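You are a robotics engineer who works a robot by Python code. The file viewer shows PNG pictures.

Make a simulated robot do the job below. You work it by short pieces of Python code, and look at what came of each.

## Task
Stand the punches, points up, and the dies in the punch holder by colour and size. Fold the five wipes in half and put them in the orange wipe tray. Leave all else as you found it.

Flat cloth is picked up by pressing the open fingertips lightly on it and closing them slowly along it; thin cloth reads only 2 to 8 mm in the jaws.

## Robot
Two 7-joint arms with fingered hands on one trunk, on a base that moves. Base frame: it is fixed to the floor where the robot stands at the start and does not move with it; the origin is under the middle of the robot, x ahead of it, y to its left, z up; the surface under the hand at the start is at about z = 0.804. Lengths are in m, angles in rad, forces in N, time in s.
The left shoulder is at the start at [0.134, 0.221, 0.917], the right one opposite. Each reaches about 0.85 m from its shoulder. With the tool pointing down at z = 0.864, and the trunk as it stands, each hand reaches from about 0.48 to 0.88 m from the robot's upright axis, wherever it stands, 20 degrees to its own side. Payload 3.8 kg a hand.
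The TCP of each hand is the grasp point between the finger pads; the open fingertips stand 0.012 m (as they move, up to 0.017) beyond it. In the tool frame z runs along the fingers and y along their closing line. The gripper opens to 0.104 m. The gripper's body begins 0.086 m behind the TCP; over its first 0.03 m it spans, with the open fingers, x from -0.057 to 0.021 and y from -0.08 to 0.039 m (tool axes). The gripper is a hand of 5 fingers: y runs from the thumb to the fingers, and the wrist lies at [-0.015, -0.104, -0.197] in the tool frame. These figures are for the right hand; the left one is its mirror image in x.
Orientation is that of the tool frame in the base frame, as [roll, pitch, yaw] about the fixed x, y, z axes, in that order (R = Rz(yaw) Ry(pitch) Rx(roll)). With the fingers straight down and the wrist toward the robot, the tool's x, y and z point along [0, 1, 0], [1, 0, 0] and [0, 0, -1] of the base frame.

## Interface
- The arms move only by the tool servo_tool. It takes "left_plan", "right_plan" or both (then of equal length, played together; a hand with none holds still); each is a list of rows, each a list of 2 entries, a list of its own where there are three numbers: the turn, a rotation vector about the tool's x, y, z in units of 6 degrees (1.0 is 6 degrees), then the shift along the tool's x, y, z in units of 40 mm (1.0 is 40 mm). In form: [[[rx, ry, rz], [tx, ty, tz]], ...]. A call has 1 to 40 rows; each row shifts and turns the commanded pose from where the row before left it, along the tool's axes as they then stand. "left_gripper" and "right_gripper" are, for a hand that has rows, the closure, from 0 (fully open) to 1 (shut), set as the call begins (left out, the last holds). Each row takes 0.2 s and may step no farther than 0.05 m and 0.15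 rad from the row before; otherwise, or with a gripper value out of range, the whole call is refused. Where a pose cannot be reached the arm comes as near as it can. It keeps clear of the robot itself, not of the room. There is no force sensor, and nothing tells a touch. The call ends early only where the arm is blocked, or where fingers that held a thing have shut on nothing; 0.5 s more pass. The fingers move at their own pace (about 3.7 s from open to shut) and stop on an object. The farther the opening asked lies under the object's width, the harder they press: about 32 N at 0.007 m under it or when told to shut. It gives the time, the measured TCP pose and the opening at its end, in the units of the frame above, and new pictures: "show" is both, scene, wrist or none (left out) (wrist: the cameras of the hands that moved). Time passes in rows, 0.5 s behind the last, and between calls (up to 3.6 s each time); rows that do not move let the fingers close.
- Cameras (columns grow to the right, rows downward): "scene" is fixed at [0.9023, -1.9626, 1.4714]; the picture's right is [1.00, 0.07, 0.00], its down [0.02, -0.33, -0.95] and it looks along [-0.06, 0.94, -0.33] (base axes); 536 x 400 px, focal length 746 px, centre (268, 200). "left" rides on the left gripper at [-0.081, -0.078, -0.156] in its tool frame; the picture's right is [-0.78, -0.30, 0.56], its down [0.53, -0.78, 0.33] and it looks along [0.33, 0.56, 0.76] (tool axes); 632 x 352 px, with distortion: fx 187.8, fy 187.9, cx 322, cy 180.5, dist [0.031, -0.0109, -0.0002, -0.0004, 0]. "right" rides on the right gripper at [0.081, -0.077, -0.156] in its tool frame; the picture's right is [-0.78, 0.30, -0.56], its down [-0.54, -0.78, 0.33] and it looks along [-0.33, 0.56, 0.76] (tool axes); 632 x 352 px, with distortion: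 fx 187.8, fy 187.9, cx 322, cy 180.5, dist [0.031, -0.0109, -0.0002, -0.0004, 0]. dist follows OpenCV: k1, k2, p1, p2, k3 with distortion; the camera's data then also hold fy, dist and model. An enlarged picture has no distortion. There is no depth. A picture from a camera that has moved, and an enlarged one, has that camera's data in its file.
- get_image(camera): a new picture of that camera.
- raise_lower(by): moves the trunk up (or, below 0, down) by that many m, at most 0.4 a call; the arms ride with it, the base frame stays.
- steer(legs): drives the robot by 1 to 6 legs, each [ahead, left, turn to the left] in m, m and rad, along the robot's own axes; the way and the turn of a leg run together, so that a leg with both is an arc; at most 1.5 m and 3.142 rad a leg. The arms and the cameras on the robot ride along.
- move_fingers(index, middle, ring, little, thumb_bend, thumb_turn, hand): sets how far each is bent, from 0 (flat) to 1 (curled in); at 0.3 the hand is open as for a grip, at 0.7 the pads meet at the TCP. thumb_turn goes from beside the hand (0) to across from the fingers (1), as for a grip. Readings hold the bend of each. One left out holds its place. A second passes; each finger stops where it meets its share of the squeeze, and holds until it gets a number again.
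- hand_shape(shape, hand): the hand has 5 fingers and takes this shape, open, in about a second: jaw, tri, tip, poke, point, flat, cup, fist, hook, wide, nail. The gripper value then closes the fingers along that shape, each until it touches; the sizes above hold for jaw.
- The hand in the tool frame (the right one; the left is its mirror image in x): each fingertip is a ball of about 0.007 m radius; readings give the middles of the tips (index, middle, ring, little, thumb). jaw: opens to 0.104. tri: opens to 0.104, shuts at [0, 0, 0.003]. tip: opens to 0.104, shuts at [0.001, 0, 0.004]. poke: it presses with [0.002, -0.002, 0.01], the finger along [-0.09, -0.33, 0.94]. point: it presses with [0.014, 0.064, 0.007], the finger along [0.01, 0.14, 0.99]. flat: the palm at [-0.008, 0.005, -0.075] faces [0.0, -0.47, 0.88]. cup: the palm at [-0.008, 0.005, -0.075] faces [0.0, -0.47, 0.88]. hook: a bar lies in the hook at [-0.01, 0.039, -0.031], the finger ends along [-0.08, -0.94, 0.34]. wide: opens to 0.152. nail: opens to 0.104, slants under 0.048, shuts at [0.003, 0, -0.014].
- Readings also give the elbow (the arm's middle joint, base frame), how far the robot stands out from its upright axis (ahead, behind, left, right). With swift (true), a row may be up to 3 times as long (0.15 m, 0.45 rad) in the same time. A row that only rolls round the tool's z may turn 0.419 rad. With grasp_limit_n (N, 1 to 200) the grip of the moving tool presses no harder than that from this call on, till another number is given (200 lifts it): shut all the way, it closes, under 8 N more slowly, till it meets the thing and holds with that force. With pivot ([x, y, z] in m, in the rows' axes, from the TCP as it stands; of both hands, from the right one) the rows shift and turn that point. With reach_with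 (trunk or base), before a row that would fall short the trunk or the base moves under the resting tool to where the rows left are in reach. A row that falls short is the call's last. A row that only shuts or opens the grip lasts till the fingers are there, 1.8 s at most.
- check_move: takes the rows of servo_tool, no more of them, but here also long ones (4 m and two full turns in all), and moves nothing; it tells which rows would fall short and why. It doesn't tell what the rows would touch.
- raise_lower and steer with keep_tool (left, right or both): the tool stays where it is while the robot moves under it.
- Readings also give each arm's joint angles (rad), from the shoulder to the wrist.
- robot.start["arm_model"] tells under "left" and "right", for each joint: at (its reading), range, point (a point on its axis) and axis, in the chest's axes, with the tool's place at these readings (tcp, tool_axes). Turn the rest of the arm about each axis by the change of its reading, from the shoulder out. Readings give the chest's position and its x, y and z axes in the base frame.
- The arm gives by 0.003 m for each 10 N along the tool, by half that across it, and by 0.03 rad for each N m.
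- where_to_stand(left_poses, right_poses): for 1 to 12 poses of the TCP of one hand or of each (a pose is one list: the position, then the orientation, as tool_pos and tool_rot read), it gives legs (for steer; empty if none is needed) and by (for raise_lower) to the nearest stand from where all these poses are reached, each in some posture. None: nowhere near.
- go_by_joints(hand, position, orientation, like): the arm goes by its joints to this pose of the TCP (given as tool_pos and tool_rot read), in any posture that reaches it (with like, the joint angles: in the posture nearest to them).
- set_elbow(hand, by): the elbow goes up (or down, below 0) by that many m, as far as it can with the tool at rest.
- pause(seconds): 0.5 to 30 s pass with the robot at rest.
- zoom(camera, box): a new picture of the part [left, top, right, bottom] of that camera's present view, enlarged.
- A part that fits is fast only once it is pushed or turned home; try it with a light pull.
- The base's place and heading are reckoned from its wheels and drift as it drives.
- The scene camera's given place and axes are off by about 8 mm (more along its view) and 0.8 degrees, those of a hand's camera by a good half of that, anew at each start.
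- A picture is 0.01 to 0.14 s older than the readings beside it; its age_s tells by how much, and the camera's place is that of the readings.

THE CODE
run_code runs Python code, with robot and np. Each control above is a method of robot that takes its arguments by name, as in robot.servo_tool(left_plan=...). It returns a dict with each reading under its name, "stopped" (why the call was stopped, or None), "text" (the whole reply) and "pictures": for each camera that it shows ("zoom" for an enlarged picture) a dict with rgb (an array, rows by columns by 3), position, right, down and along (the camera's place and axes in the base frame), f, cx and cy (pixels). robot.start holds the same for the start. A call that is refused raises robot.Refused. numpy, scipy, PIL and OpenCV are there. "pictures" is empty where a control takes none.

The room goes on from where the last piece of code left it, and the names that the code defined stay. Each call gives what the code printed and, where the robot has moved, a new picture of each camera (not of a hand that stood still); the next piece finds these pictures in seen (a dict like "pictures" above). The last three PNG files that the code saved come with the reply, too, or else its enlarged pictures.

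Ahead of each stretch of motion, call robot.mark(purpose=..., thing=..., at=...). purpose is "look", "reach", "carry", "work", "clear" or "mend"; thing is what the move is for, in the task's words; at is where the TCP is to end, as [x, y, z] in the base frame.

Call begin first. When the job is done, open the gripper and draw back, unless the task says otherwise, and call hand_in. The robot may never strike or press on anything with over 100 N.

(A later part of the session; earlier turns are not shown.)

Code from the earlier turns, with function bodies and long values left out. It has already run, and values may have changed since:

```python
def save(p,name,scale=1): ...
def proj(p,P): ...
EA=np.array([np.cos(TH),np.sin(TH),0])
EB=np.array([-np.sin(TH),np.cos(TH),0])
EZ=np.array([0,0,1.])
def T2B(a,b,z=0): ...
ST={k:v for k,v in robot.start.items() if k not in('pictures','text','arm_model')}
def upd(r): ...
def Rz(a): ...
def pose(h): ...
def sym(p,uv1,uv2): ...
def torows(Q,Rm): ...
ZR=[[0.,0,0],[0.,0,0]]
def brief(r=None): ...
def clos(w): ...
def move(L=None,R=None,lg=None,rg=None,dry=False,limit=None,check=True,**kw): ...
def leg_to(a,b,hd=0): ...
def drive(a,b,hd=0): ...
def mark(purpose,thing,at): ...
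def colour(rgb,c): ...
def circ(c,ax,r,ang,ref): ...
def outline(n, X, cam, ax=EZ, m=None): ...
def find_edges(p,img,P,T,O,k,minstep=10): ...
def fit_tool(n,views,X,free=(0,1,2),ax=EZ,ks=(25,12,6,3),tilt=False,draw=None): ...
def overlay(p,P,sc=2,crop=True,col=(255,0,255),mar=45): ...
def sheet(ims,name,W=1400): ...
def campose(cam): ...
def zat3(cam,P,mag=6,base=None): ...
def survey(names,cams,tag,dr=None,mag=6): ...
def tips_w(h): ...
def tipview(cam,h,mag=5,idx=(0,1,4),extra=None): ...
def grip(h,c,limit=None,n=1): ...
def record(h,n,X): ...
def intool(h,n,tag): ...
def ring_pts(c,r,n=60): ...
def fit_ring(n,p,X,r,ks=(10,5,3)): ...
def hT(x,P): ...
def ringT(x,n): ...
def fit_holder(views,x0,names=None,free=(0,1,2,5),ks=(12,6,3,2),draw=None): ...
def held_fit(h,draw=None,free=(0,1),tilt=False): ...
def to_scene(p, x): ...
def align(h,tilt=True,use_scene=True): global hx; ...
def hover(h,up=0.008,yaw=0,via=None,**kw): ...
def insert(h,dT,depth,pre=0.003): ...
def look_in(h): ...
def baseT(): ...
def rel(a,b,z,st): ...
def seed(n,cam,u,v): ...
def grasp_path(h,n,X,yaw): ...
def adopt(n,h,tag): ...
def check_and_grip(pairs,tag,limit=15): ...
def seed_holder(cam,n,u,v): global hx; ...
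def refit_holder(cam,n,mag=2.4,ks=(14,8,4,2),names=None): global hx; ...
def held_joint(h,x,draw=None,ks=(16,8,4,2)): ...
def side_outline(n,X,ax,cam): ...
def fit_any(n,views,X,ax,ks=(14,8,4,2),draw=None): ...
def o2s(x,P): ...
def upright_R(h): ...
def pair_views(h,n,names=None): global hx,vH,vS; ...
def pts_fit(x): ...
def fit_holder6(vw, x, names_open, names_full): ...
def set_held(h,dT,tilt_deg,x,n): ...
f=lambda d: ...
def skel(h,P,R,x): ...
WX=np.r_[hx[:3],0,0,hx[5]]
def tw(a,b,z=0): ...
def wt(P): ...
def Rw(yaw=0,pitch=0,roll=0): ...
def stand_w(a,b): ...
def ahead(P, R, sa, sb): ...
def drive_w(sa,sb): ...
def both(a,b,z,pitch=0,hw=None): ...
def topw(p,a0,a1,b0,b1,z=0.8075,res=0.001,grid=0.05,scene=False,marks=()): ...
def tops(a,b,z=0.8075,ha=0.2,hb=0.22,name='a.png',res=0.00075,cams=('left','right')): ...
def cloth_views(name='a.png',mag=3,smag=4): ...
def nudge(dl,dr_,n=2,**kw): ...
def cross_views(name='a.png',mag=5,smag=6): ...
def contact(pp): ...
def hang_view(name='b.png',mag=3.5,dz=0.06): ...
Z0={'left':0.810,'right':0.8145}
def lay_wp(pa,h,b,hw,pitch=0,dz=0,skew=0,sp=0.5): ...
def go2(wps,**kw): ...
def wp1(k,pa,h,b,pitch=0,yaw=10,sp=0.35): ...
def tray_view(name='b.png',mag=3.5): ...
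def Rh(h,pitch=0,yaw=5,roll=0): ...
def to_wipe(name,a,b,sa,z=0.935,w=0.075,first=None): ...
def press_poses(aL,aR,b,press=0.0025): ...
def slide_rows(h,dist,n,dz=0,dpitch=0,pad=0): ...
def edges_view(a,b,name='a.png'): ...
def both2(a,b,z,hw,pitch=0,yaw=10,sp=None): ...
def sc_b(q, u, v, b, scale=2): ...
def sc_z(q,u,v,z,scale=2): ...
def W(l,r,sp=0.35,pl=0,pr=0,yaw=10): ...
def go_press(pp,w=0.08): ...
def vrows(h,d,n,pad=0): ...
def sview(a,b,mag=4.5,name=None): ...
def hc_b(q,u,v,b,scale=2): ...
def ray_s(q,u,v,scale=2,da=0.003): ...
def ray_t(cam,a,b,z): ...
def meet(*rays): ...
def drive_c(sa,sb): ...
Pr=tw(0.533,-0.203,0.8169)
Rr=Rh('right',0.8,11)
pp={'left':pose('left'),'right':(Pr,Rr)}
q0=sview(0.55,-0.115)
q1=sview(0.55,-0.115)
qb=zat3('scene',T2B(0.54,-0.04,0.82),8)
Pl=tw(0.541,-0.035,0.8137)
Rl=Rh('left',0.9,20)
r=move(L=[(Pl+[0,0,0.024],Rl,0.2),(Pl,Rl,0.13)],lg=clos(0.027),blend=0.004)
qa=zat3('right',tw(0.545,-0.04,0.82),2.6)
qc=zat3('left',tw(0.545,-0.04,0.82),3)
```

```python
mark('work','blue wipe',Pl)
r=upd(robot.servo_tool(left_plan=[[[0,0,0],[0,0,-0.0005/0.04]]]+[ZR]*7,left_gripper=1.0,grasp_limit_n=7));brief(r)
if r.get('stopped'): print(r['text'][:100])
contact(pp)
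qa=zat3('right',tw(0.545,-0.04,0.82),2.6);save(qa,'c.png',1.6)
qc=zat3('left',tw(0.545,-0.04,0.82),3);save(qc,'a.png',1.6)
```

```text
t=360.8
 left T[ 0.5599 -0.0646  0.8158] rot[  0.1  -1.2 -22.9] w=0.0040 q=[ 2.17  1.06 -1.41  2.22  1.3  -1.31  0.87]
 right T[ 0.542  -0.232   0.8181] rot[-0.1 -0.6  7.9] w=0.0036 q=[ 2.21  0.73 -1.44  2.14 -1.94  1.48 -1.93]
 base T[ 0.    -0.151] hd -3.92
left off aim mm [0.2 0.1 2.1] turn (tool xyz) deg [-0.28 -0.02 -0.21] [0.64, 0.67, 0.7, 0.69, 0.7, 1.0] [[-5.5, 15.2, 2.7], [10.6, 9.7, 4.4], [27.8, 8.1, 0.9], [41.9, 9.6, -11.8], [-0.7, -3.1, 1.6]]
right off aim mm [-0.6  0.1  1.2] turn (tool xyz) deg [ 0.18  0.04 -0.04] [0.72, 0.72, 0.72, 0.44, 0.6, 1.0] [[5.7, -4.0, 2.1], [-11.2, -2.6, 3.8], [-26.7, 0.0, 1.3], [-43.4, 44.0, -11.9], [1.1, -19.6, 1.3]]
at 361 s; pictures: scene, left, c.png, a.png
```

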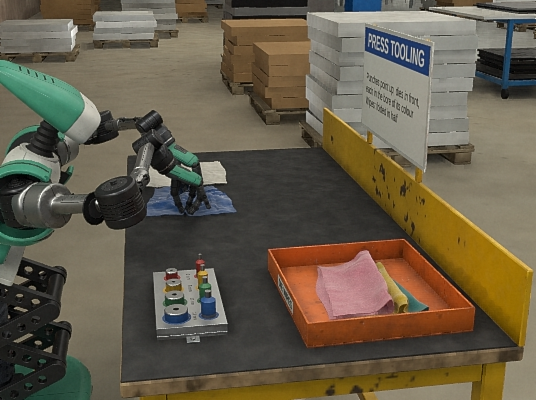

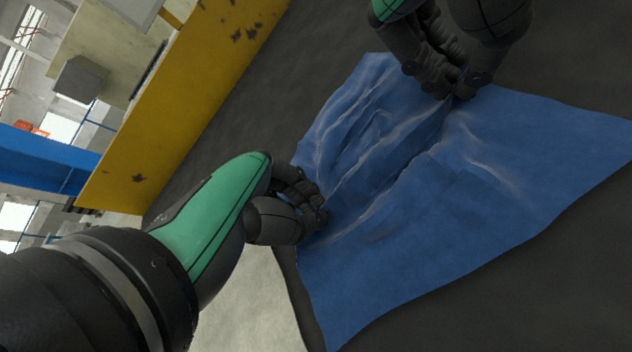

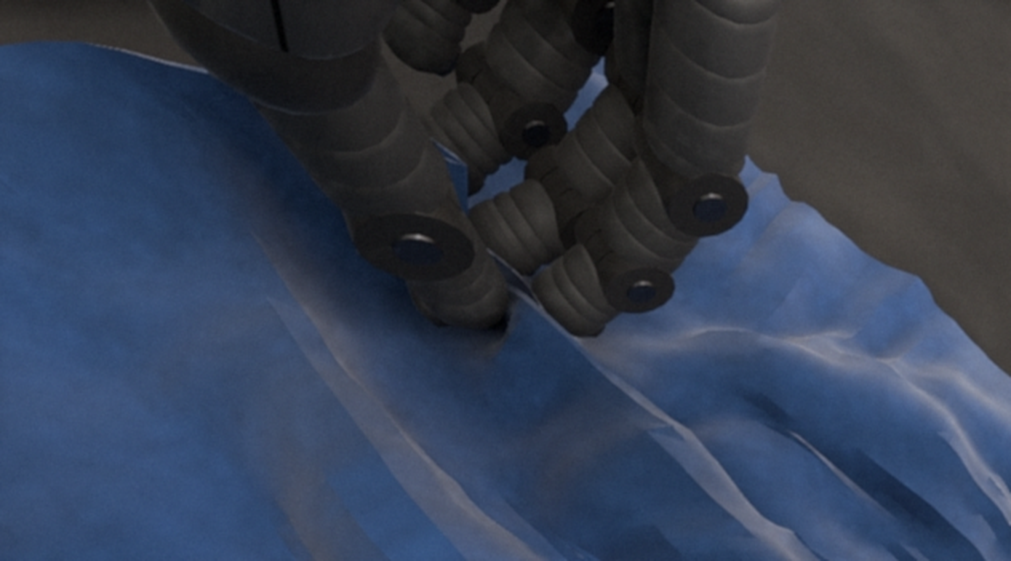

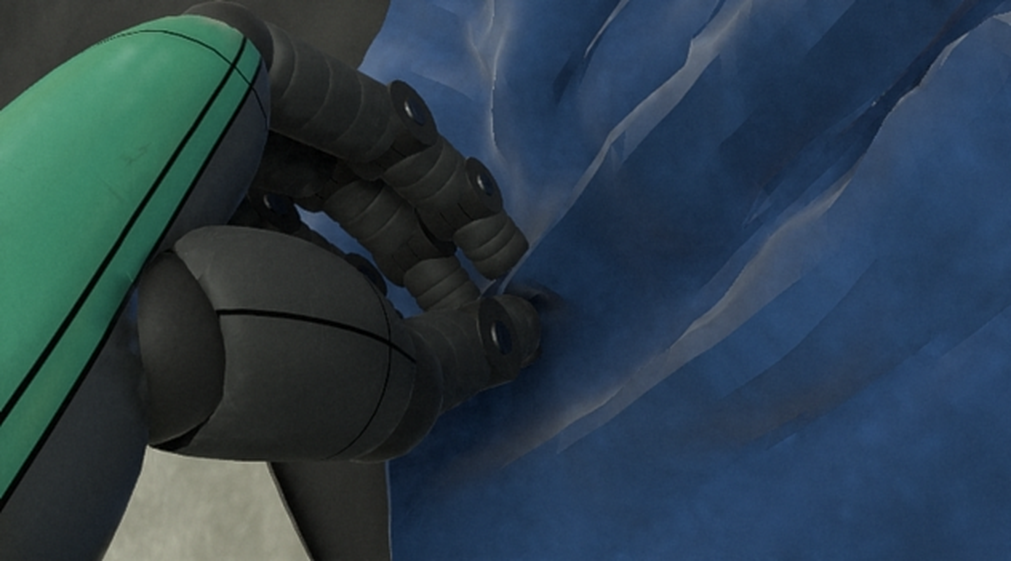

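```python
PL,RL=pose('left');PR,RR=pose('right');print(wt(PL),wt(PR))
mark('carry','blue wipe',tw(0.82,-0.87,0.85))
r=go2([{'left':(tw(0.541,-0.034,0.86),Rh('left',0.5,18),0.25),'right':(tw(0.541,-0.204,0.863),Rh('right',0.5,13),0.25)}],lg=1.0,rg=1.0,limit=20,delay={'left':3,'right':3})
print(ST['left_fingertips'],ST['right_fingertips'])
cross_views('a.png',2.2,4)
```

```text
[ 0.5412 -0.0349  0.8158] [ 0.5324 -0.203   0.8181]
9 rows t=363.4
 left T[ 0.5599 -0.064   0.8582] rot[  0.1  -0.2 -21.3] w=0.0029 q=[ 2.24  1.02 -1.34  2.15  1.4  -1.42  0.86]
 right T[ 0.5513 -0.2332  0.8618] rot[-0.1 -0.5  9.8] w=0.0022 q=[ 2.26  0.7  -1.37  2.05 -1.84  1.51 -2.03]
 base T[ 0.    -0.151] hd -3.92
[[-0.0055, 0.0152, 0.0027], [0.011, 0.01, 0.0049], [0.0278, 0.0081, 0.0009], [0.0419, 0.0096, -0.0118], [-0.0023, 0.0004, 0.0012]] [[0.0066, -0.0026, 0.002], [-0.0078, -0.0019, 0.0029], [-0.0267, 0.0, 0.0013], [-0.0435, 0.0408, -0.0117], [0.0011, -0.0175, 0.0025]]
at 363 s; pictures: scene, right, left, a.png
```

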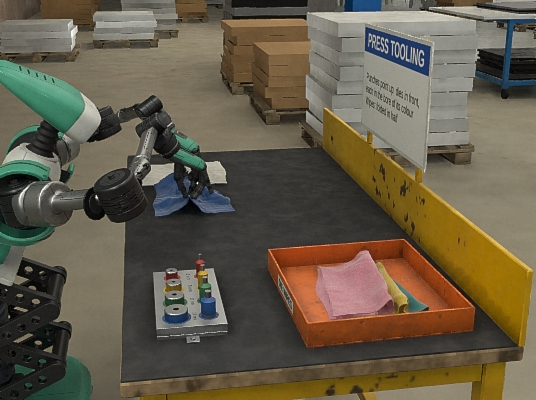

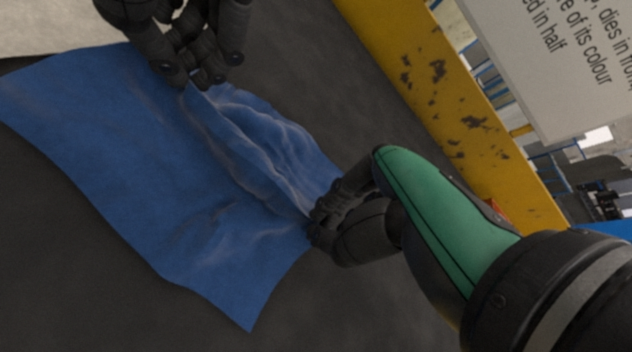

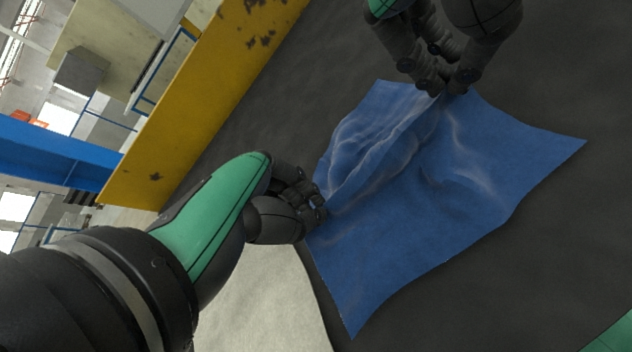

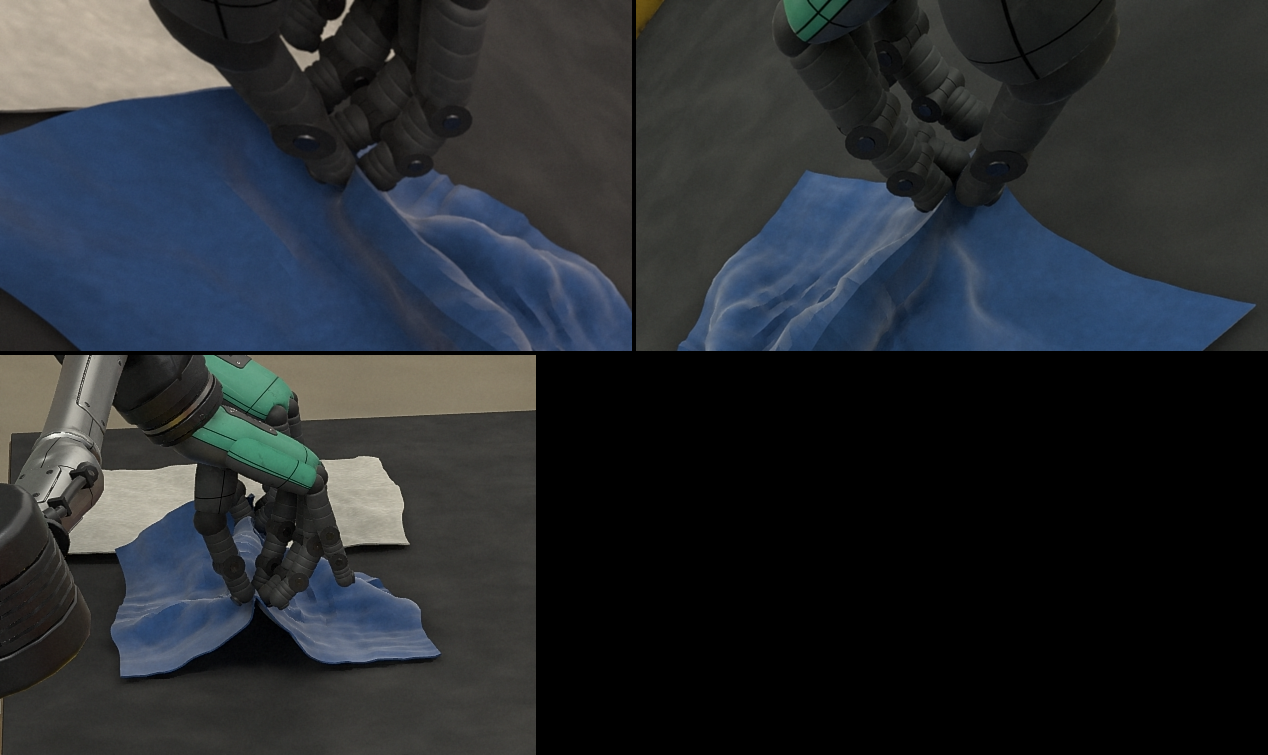

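```python
w1={'left':(tw(0.548,-0.031,0.95),Rh('left',0,16),0.5),'right':(tw(0.550,-0.206,0.955),Rh('right',0,12),0.5)}
w2={'left':(tw(0.60,-0.030,1.025),Rh('left',0,15),0.55),'right':(tw(0.604,-0.208,1.033),Rh('right',0,12),0.55)}
w3={'left':(tw(0.665,-0.030,1.028),Rh('left',0,15),0.55),'right':(tw(0.675,-0.208,1.037),Rh('right',0,12),0.55)}
r=go2([w1,w2,w3],blend=0.03)
print(ST['left_fingertips'],ST['right_fingertips'])
q=hang_view(dz=0.08,mag=3.5)
```

```text
14 rows t=366.6
 left T[ 0.6834 -0.0667  1.0272] rot[  0.2   0.1 -18.2] w=0.0029 q=[ 2.47  0.56 -1.3   1.25  1.48 -1.6   0.47]
 right T[ 0.6846 -0.2437  1.0361] rot[-0.   0.3  9. ] w=0.0022 q=[ 2.5   0.27 -1.31  1.02 -1.71  1.59 -2.6 ]
 base T[ 0.    -0.151] hd -3.92
[[-0.0055, 0.0152, 0.0027], [0.011, 0.01, 0.0049], [0.0278, 0.0081, 0.0009], [0.0419, 0.0096, -0.0118], [-0.0023, 0.0004, 0.0012]] [[0.0066, -0.0026, 0.002], [-0.0078, -0.0019, 0.0029], [-0.0267, 0.0, 0.0013], [-0.0435, 0.0408, -0.0117], [0.0011, -0.0175, 0.0025]]
at 367 s; pictures: scene, right, left, b.png
```

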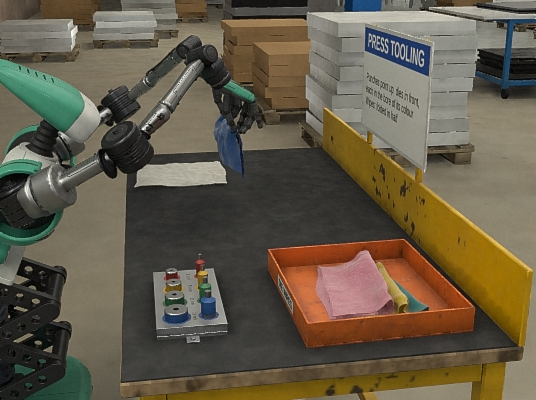

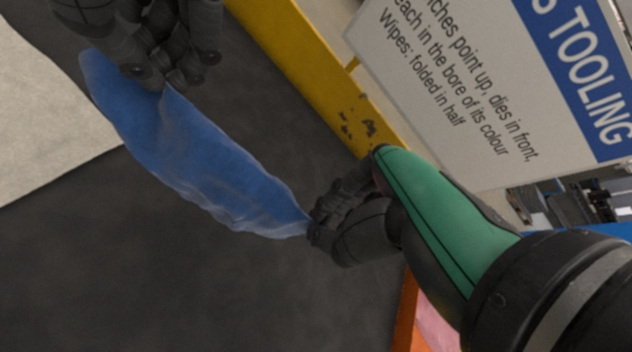

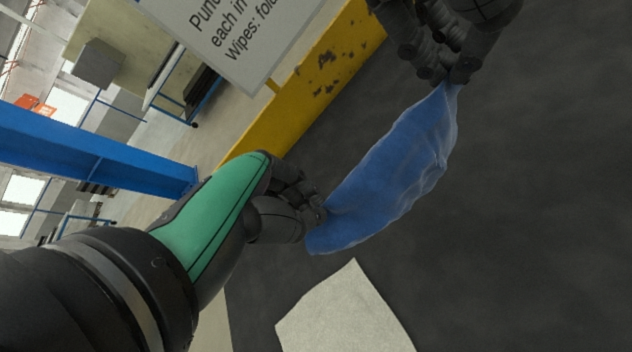

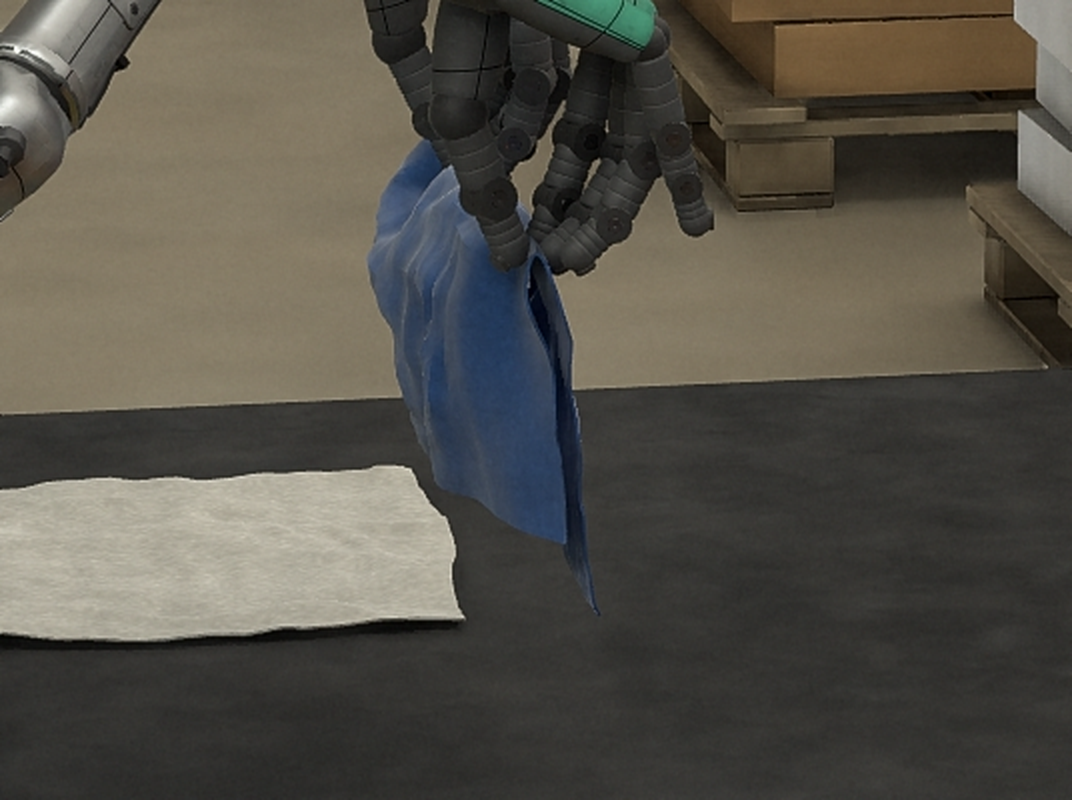

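```python
drive_c(0.08,-0.81)
print(wt(pose('left')[0]),wt(pose('right')[0]))
tops(0.81,-0.786,z=0.81,ha=0.2,hb=0.22)
q=hang_view(dz=0.1,mag=3)
```

```text
t=371.6
 left T[ 0.7369 -0.7456  1.0279] rot[  0.2  -0.1 -19. ] w=0.0029 q=[ 2.47  0.56 -1.3   1.25  1.48 -1.6   0.47]
 right T[ 0.7344 -0.9229  1.0368] rot[-0.   0.2  8.1] w=0.0022 q=[ 2.5   0.28 -1.31  1.03 -1.72  1.59 -2.6 ]
 base T[ 0.0558 -0.8219] hd -4.73
[ 0.7546 -0.7054  1.0279] [ 0.7617 -0.8825  1.0368]
at 373 s; pictures: scene, right, left, a.png, b.png
```

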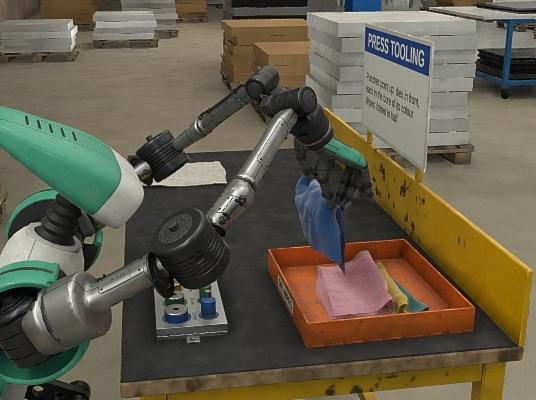

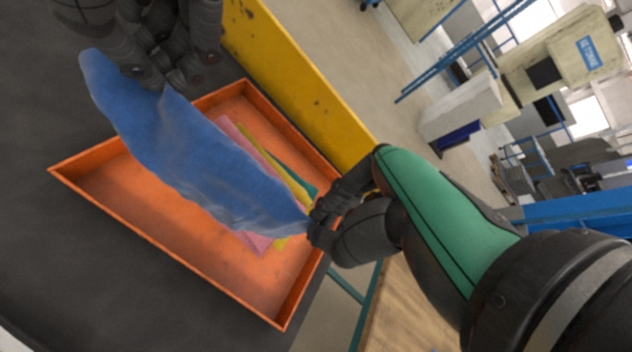

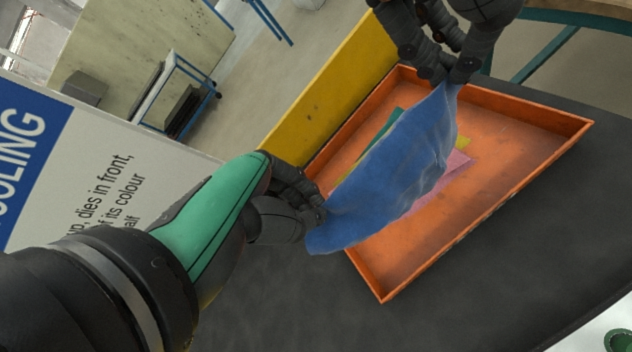

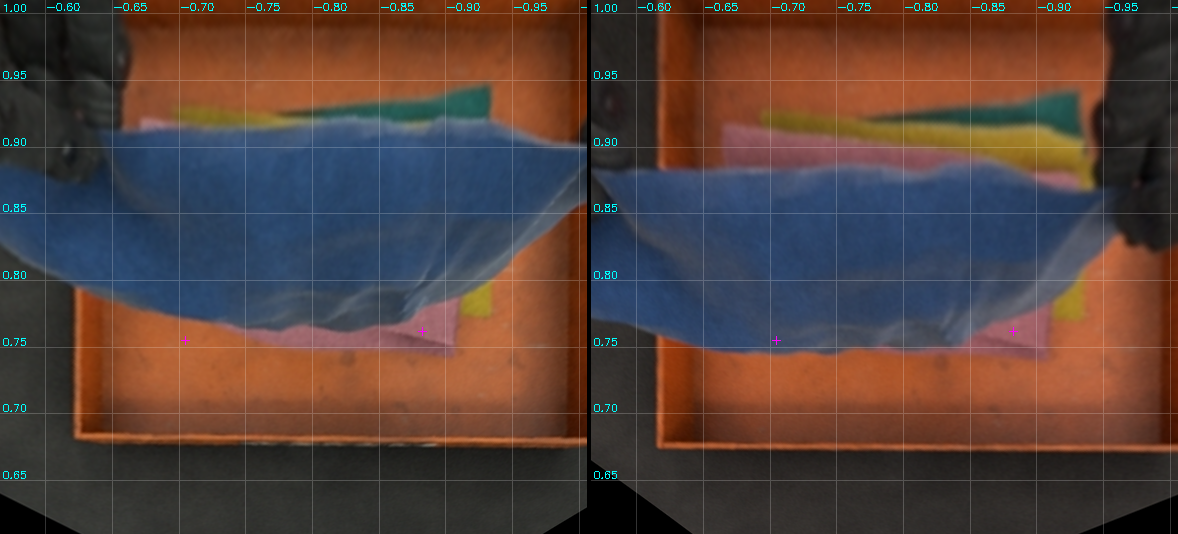

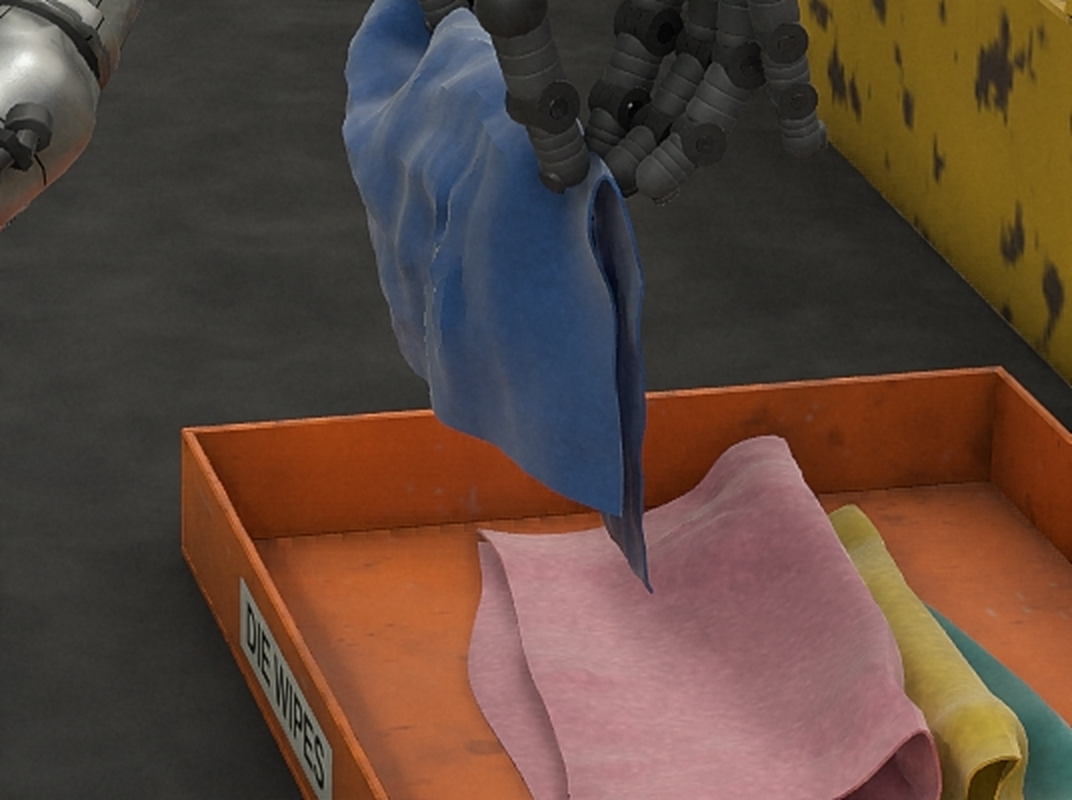

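```python
WX=WX.copy();WX[:3]+=Rz(WX[5])@T2B(0.005,-0.017,0)
print(wt(pose('left')[0]),wt(pose('right')[0]))
qa=zat3('right',tw(0.73,-0.68,0.98),2.2);qc=zat3('left',tw(0.73,-0.68,0.98),2.2)
save(qa,'a.png',1.6);save(qc,'c.png',1.6)
q=zat3('scene',T2B(0.745,-0.74,0.95),5);save(q,'b.png',2)
```

```text
[ 0.7496 -0.6884  1.0279] [ 0.7567 -0.8655  1.0368]
at 373 s; pictures: a.png, c.png, b.png
```

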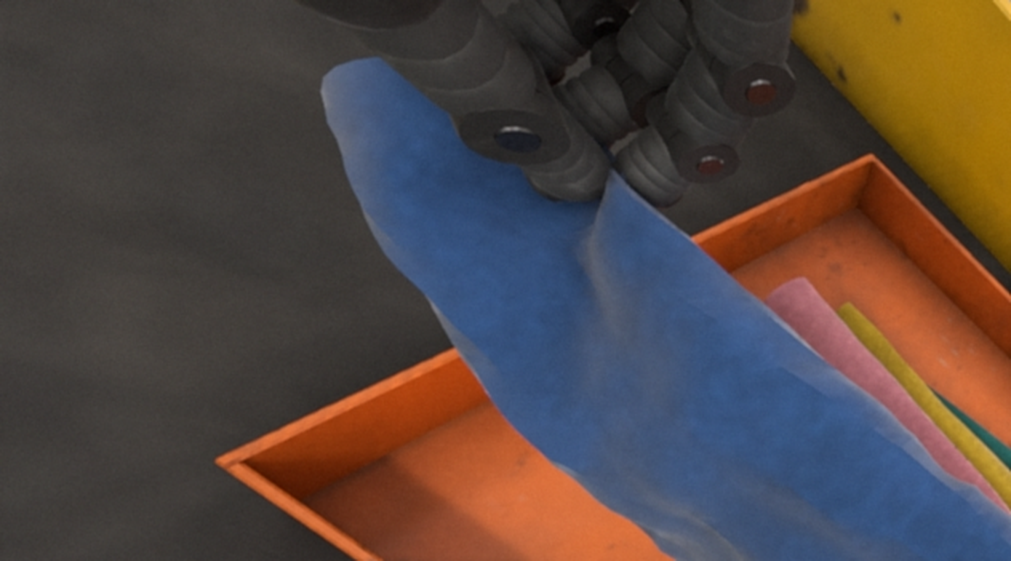

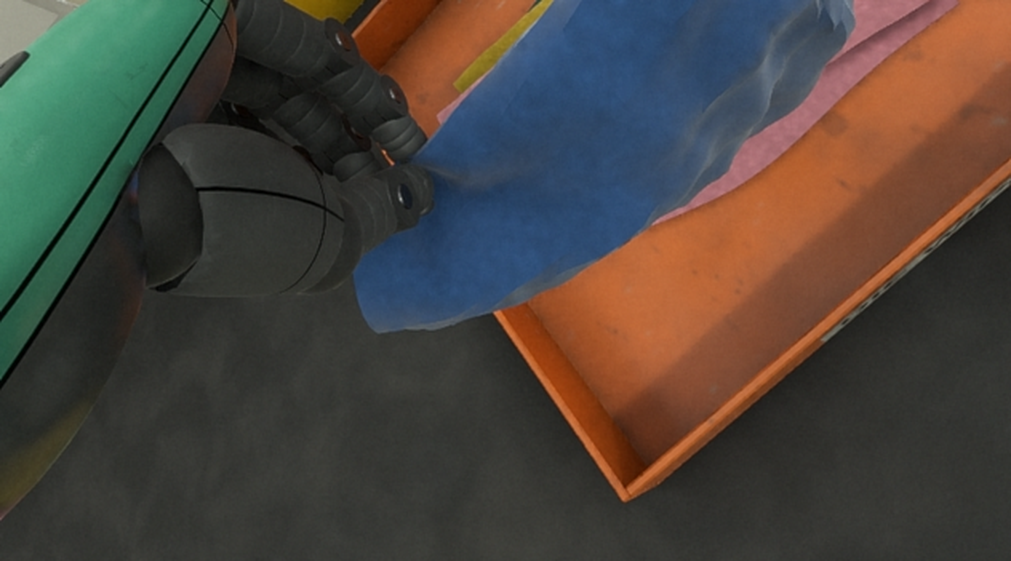

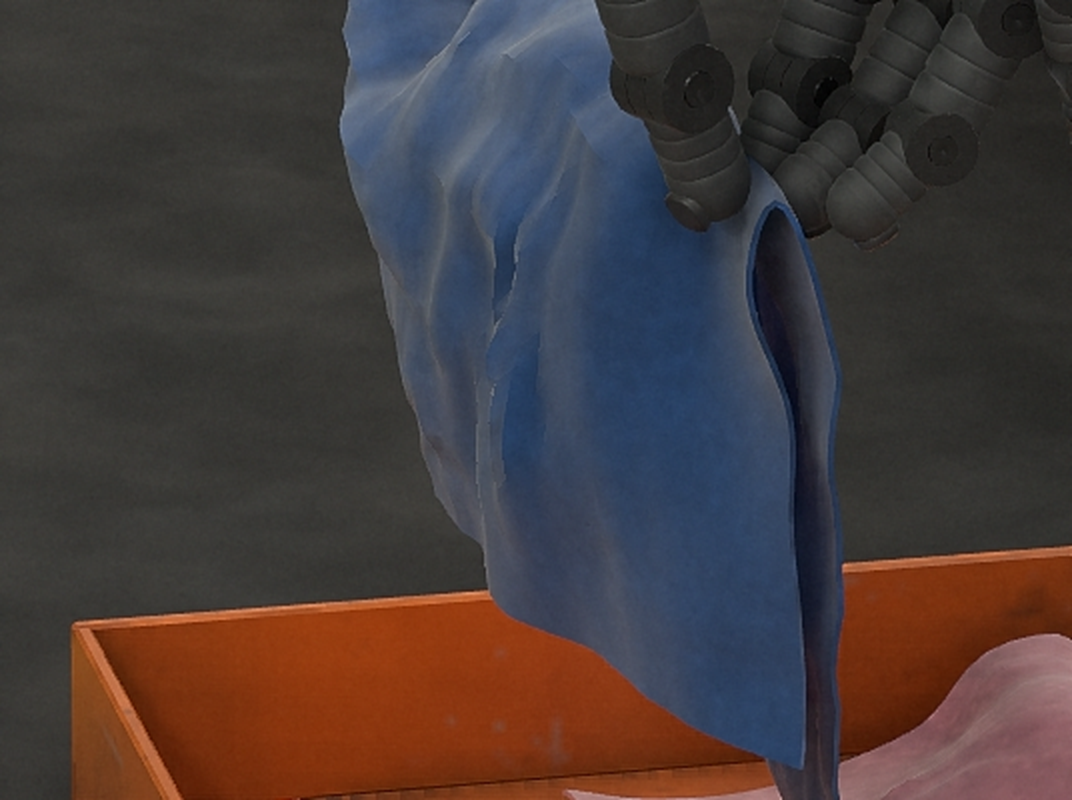

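```python
def old_ray(cam,Pold,Rold,u,v,z=0.807):
    p=campose(cam);P,R=pose(cam)
    A=np.arange(-0.25,0.25,0.001);G=np.array(np.meshgrid(A,A)).reshape(2,-1).T
    c=wt(Pold);Q=np.c_[G+c[:2],np.full(len(G),z)]
    Wd=hT(WX,Q[:,:1]*EA+Q[:,1:2]*EB+Q[:,2:]*EZ)
    Wn=(Wd-Pold)@Rold@R.T+P
    uv=proj(p,Wn);ok=(Wn-p['position'])@np.array(p['along'])>0.02
    d=np.linalg.norm(uv-[u,v],axis=1)+1e3*~ok;i=d.argmin();return Q[i].round(3),round(d[i],1)
Po=tw(0.541,-0.034,0.8582);Ro=Rh('left',0.3,18)
for n,u,v in[('near-left',352,338),('near mid',510,220),('near-right',586,141),('far-right',378,80),('far mid',331,135),('far mid2',315,165)]: print(n,old_ray('left',Po,Ro,u,v))
Po=tw(0.541,-0.204,0.8618);Ro=Rh('right',0.5,13)
for n,u,v in[('near-right',251,331),('near mid',165,277),('far a',232,85),('far b',275,107),('far c',310,140)]: print(n,old_ray('right',Po,Ro,u,v))
```

```text
near-left (array([0.454, 0.034, 0.807]), np.float64(0.3))
near mid (array([ 0.439, -0.141,  0.807]), np.float64(0.7))
near-right (array([ 0.442, -0.219,  0.807]), np.float64(0.6))
far-right (array([ 0.658, -0.215,  0.807]), np.float64(0.3))
far mid (array([ 0.661, -0.111,  0.807]), np.float64(0.3))
far mid2 (array([ 0.645, -0.059,  0.807]), np.float64(0.1))
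near-right (array([ 0.442, -0.221,  0.807]), np.float64(0.5))
near mid (array([ 0.439, -0.139,  0.807]), np.float64(0.5))
far a (array([ 0.62 , -0.028,  0.807]), np.float64(0.3))
far b (array([ 0.648, -0.076,  0.807]), np.float64(0.1))
far c (array([ 0.654, -0.142,  0.807]), np.float64(0.3))
at 373 s; pictures: none, as the robot has not moved
```

```python
bL,bR=-0.716,-0.893
def WB(l,r,sp=0.35,pitch=8,yl=15,yr=12):
    return {'left':(tw(l[0]-0.008,l[2] if len(l)>2 else bL,Z0['left']+l[1]),Rh('left',pitch,yl),sp),'right':(tw(r[0]+0.010,r[2] if len(r)>2 else bR,Z0['right']+r[1]),Rh('right',pitch,yr),sp)}
mark('carry','blue wipe',tw(0.76,bR,0.845))
r=go2([WB((0.845,0.205),(0.835,0.205),0.5,10),WB((0.848,0.178),(0.835,0.178),0.35,10),WB((0.805,0.150),(0.797,0.150),0.3)],blend=0.012)
if r:
    q=zat3('scene',T2B(0.82,-0.78,0.88),3.8);save(q,'b.png',2)
    tops(0.83,-0.786,z=0.84,ha=0.14,hb=0.19,res=0.0006)
```

```text
12 rows t=375.7
 left T[ 0.7828 -0.7767  0.9604] rot[  0.9  -8.1 -18.2] w=0.0029 q=[ 2.33  0.58 -1.35  1.38  1.29 -1.36  0.58]
 right T[ 0.7833 -0.9531  0.9643] rot[-1.1 -7.9  8.9] w=0.0022 q=[ 2.35  0.44 -1.37  1.24 -1.85  1.34 -2.56]
 base T[ 0.0558 -0.8222] hd -4.73
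at 376 s; pictures: scene, right, left, b.png, a.png
```

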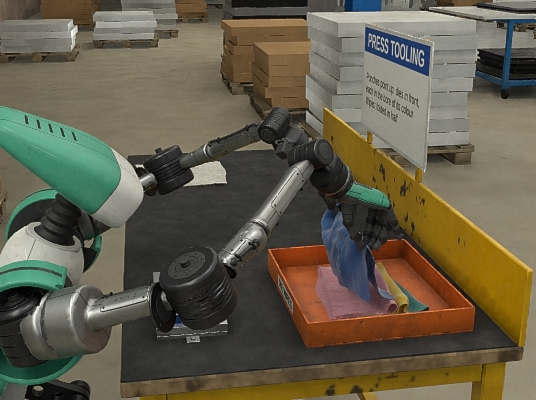

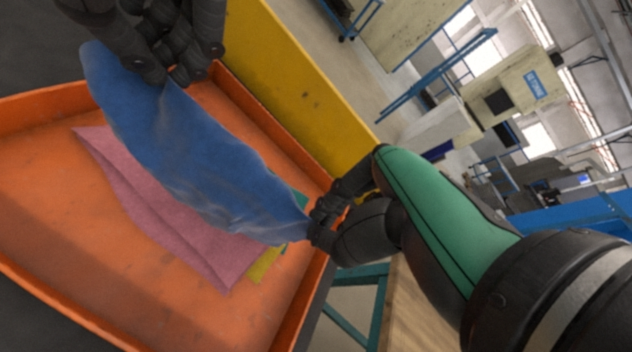

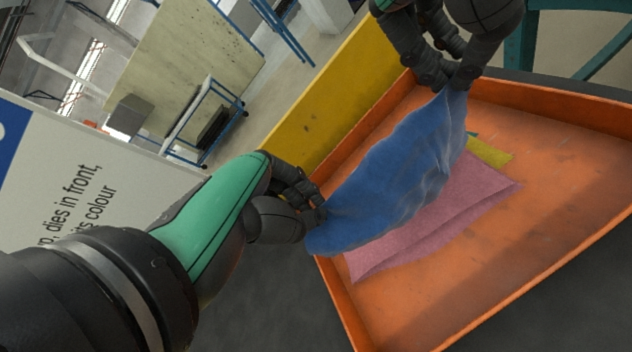

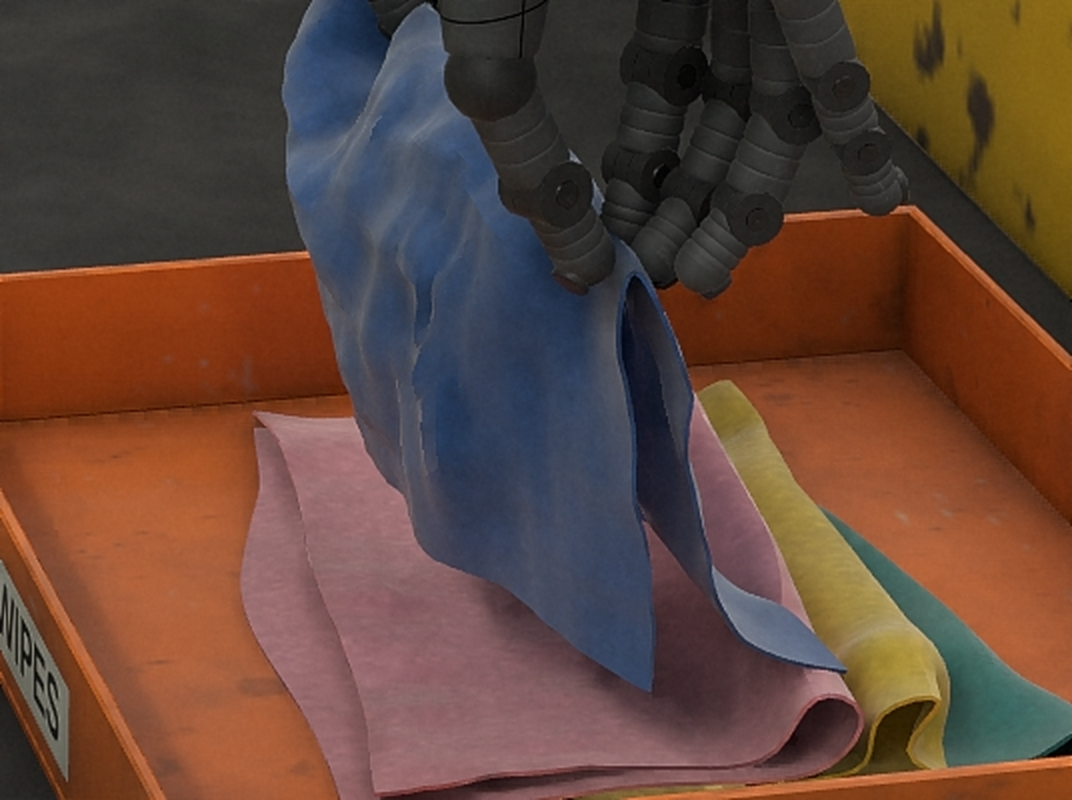

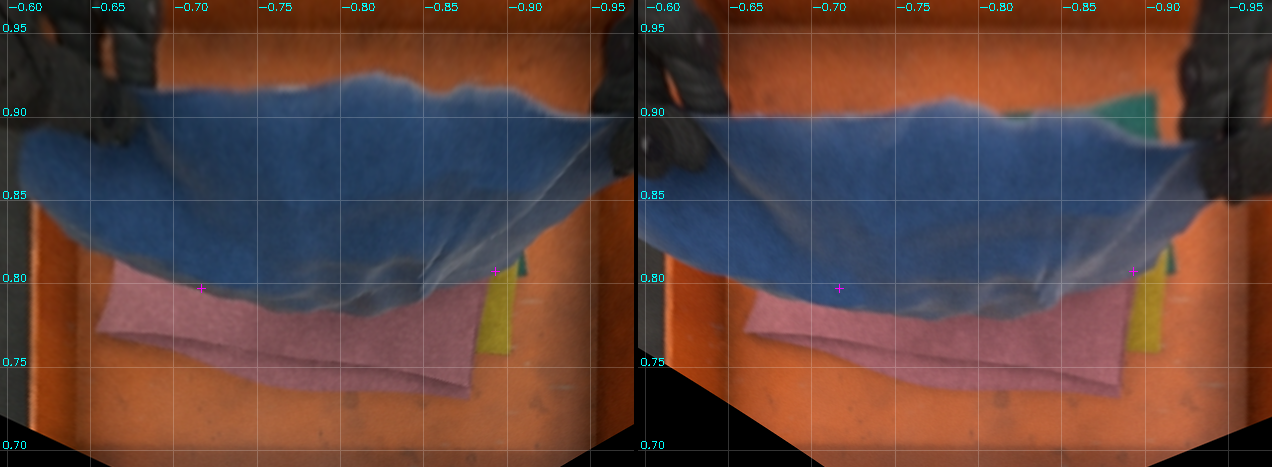

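```python
wps=[WB((0.835,0.182),(0.83,0.182),0.5,14),WB((0.882,0.180),(0.876,0.178),0.45,20),WB((0.880,0.156),(0.874,0.152),0.3,20),WB((0.83,0.140),(0.826,0.135),0.35,14),WB((0.795,0.115),(0.795,0.112),0.35,10)]
r=go2(wps,blend=0.012)
if r:
    q=zat3('scene',T2B(0.82,-0.78,0.87),3.8);save(q,'b.png',2)
    tops(0.83,-0.786,z=0.84,ha=0.14,hb=0.19,res=0.0006)
```

```text
15 rows t=379.5
 left T[ 0.7729 -0.7751  0.9246] rot[  1.1 -10.2 -18. ] w=0.0029 q=[ 2.28  0.66 -1.39  1.55  1.23 -1.3   0.68]
 right T[ 0.7814 -0.9534  0.9274] rot[ -1.3 -10.    8.7] w=0.0022 q=[ 2.29  0.51 -1.4   1.39 -1.92  1.27 -2.47]
 base T[ 0.0558 -0.8222] hd -4.73
at 380 s; pictures: scene, right, left, b.png, a.png
```

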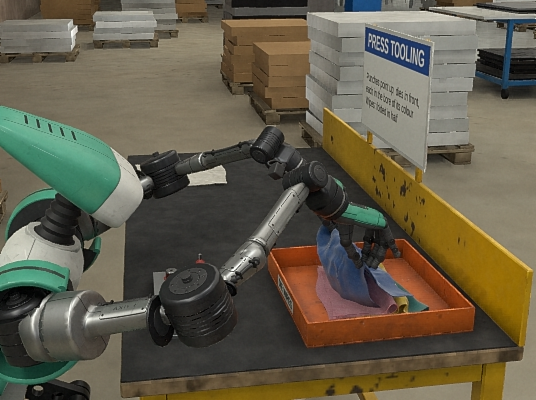

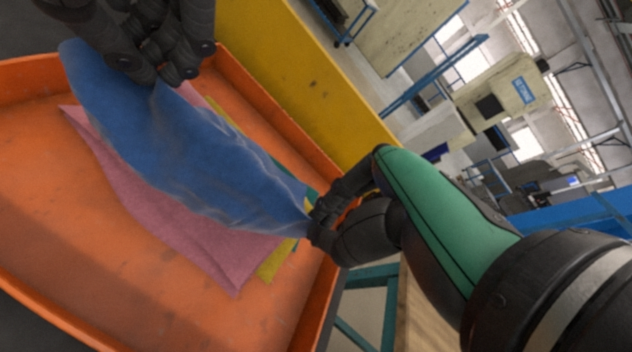

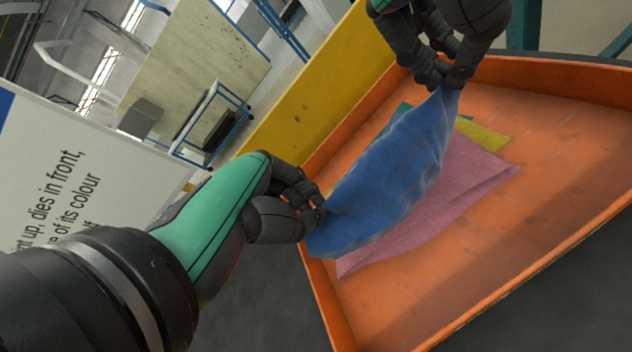

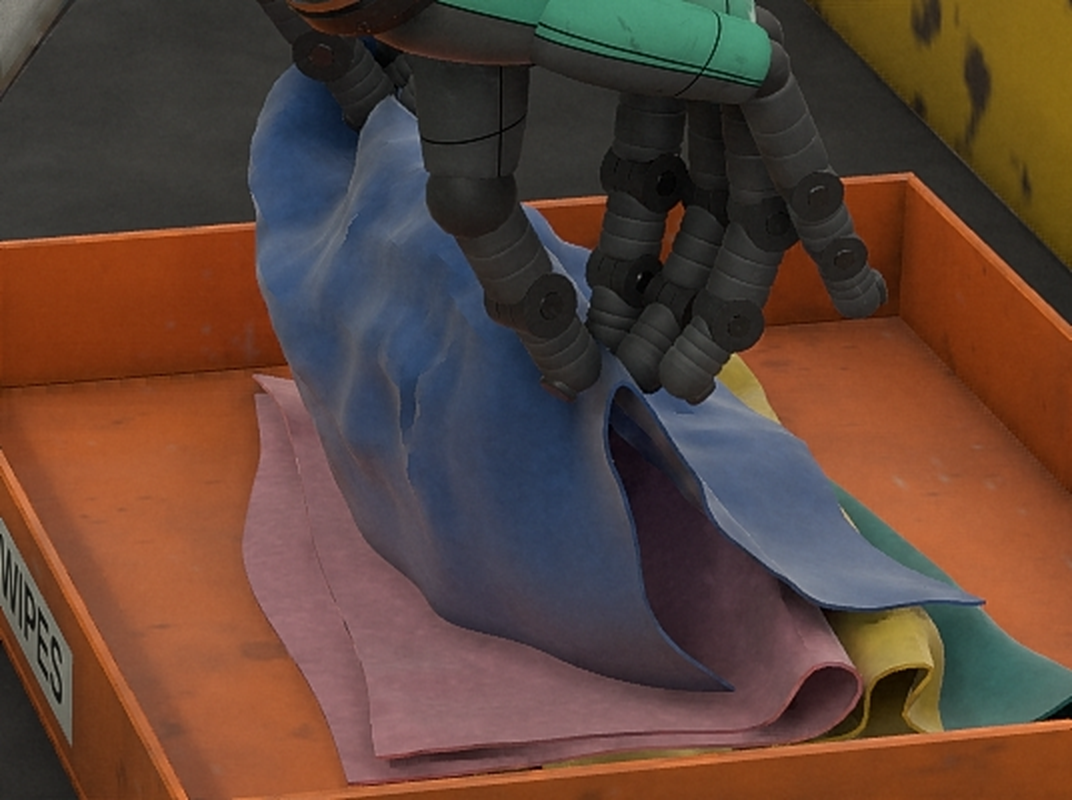

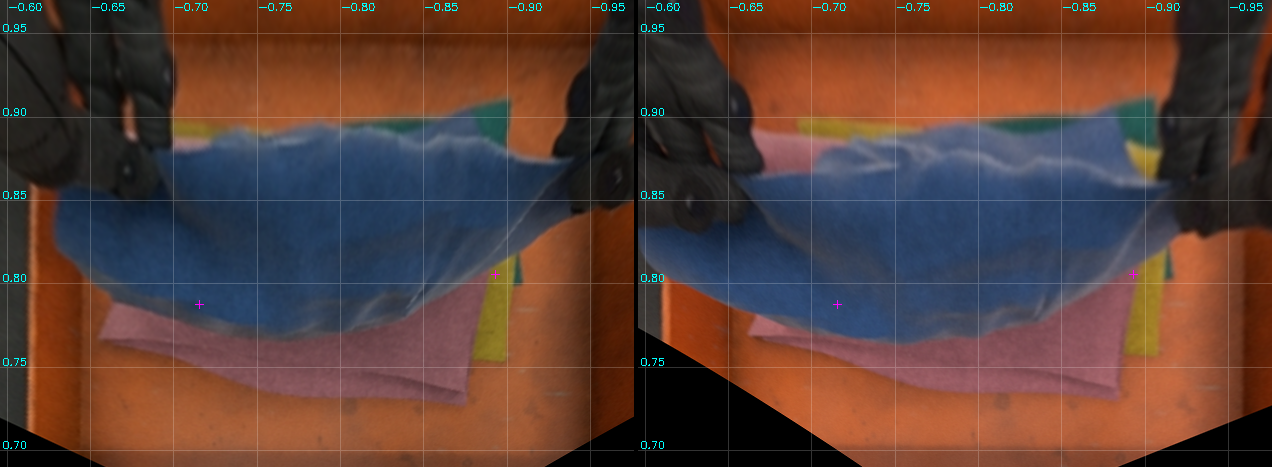

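```python
r=go2([WB((0.768,0.092),(0.765,0.088),0.3,7),WB((0.748,0.062),(0.741,0.058),0.3,3)],blend=0.012)
if r:
    q=zat3('scene',T2B(0.80,-0.78,0.85),3.8);save(q,'b.png',2)
    tops(0.80,-0.786,z=0.835,ha=0.14,hb=0.19,res=0.0006)
```

```text
8 rows t=382.1
 left T[ 0.7248 -0.7728  0.8722] rot[  0.2  -2.7 -18.1] w=0.0029 q=[ 2.22  0.74 -1.39  1.72  1.27 -1.36  0.76]
 right T[ 0.7268 -0.95    0.8727] rot[-0.3 -3.1  9. ] w=0.0022 q=[ 2.23  0.61 -1.42  1.61 -1.88  1.34 -2.36]
 base T[ 0.0558 -0.8222] hd -4.73
at 382 s; pictures: scene, right, left, b.png, a.png
```

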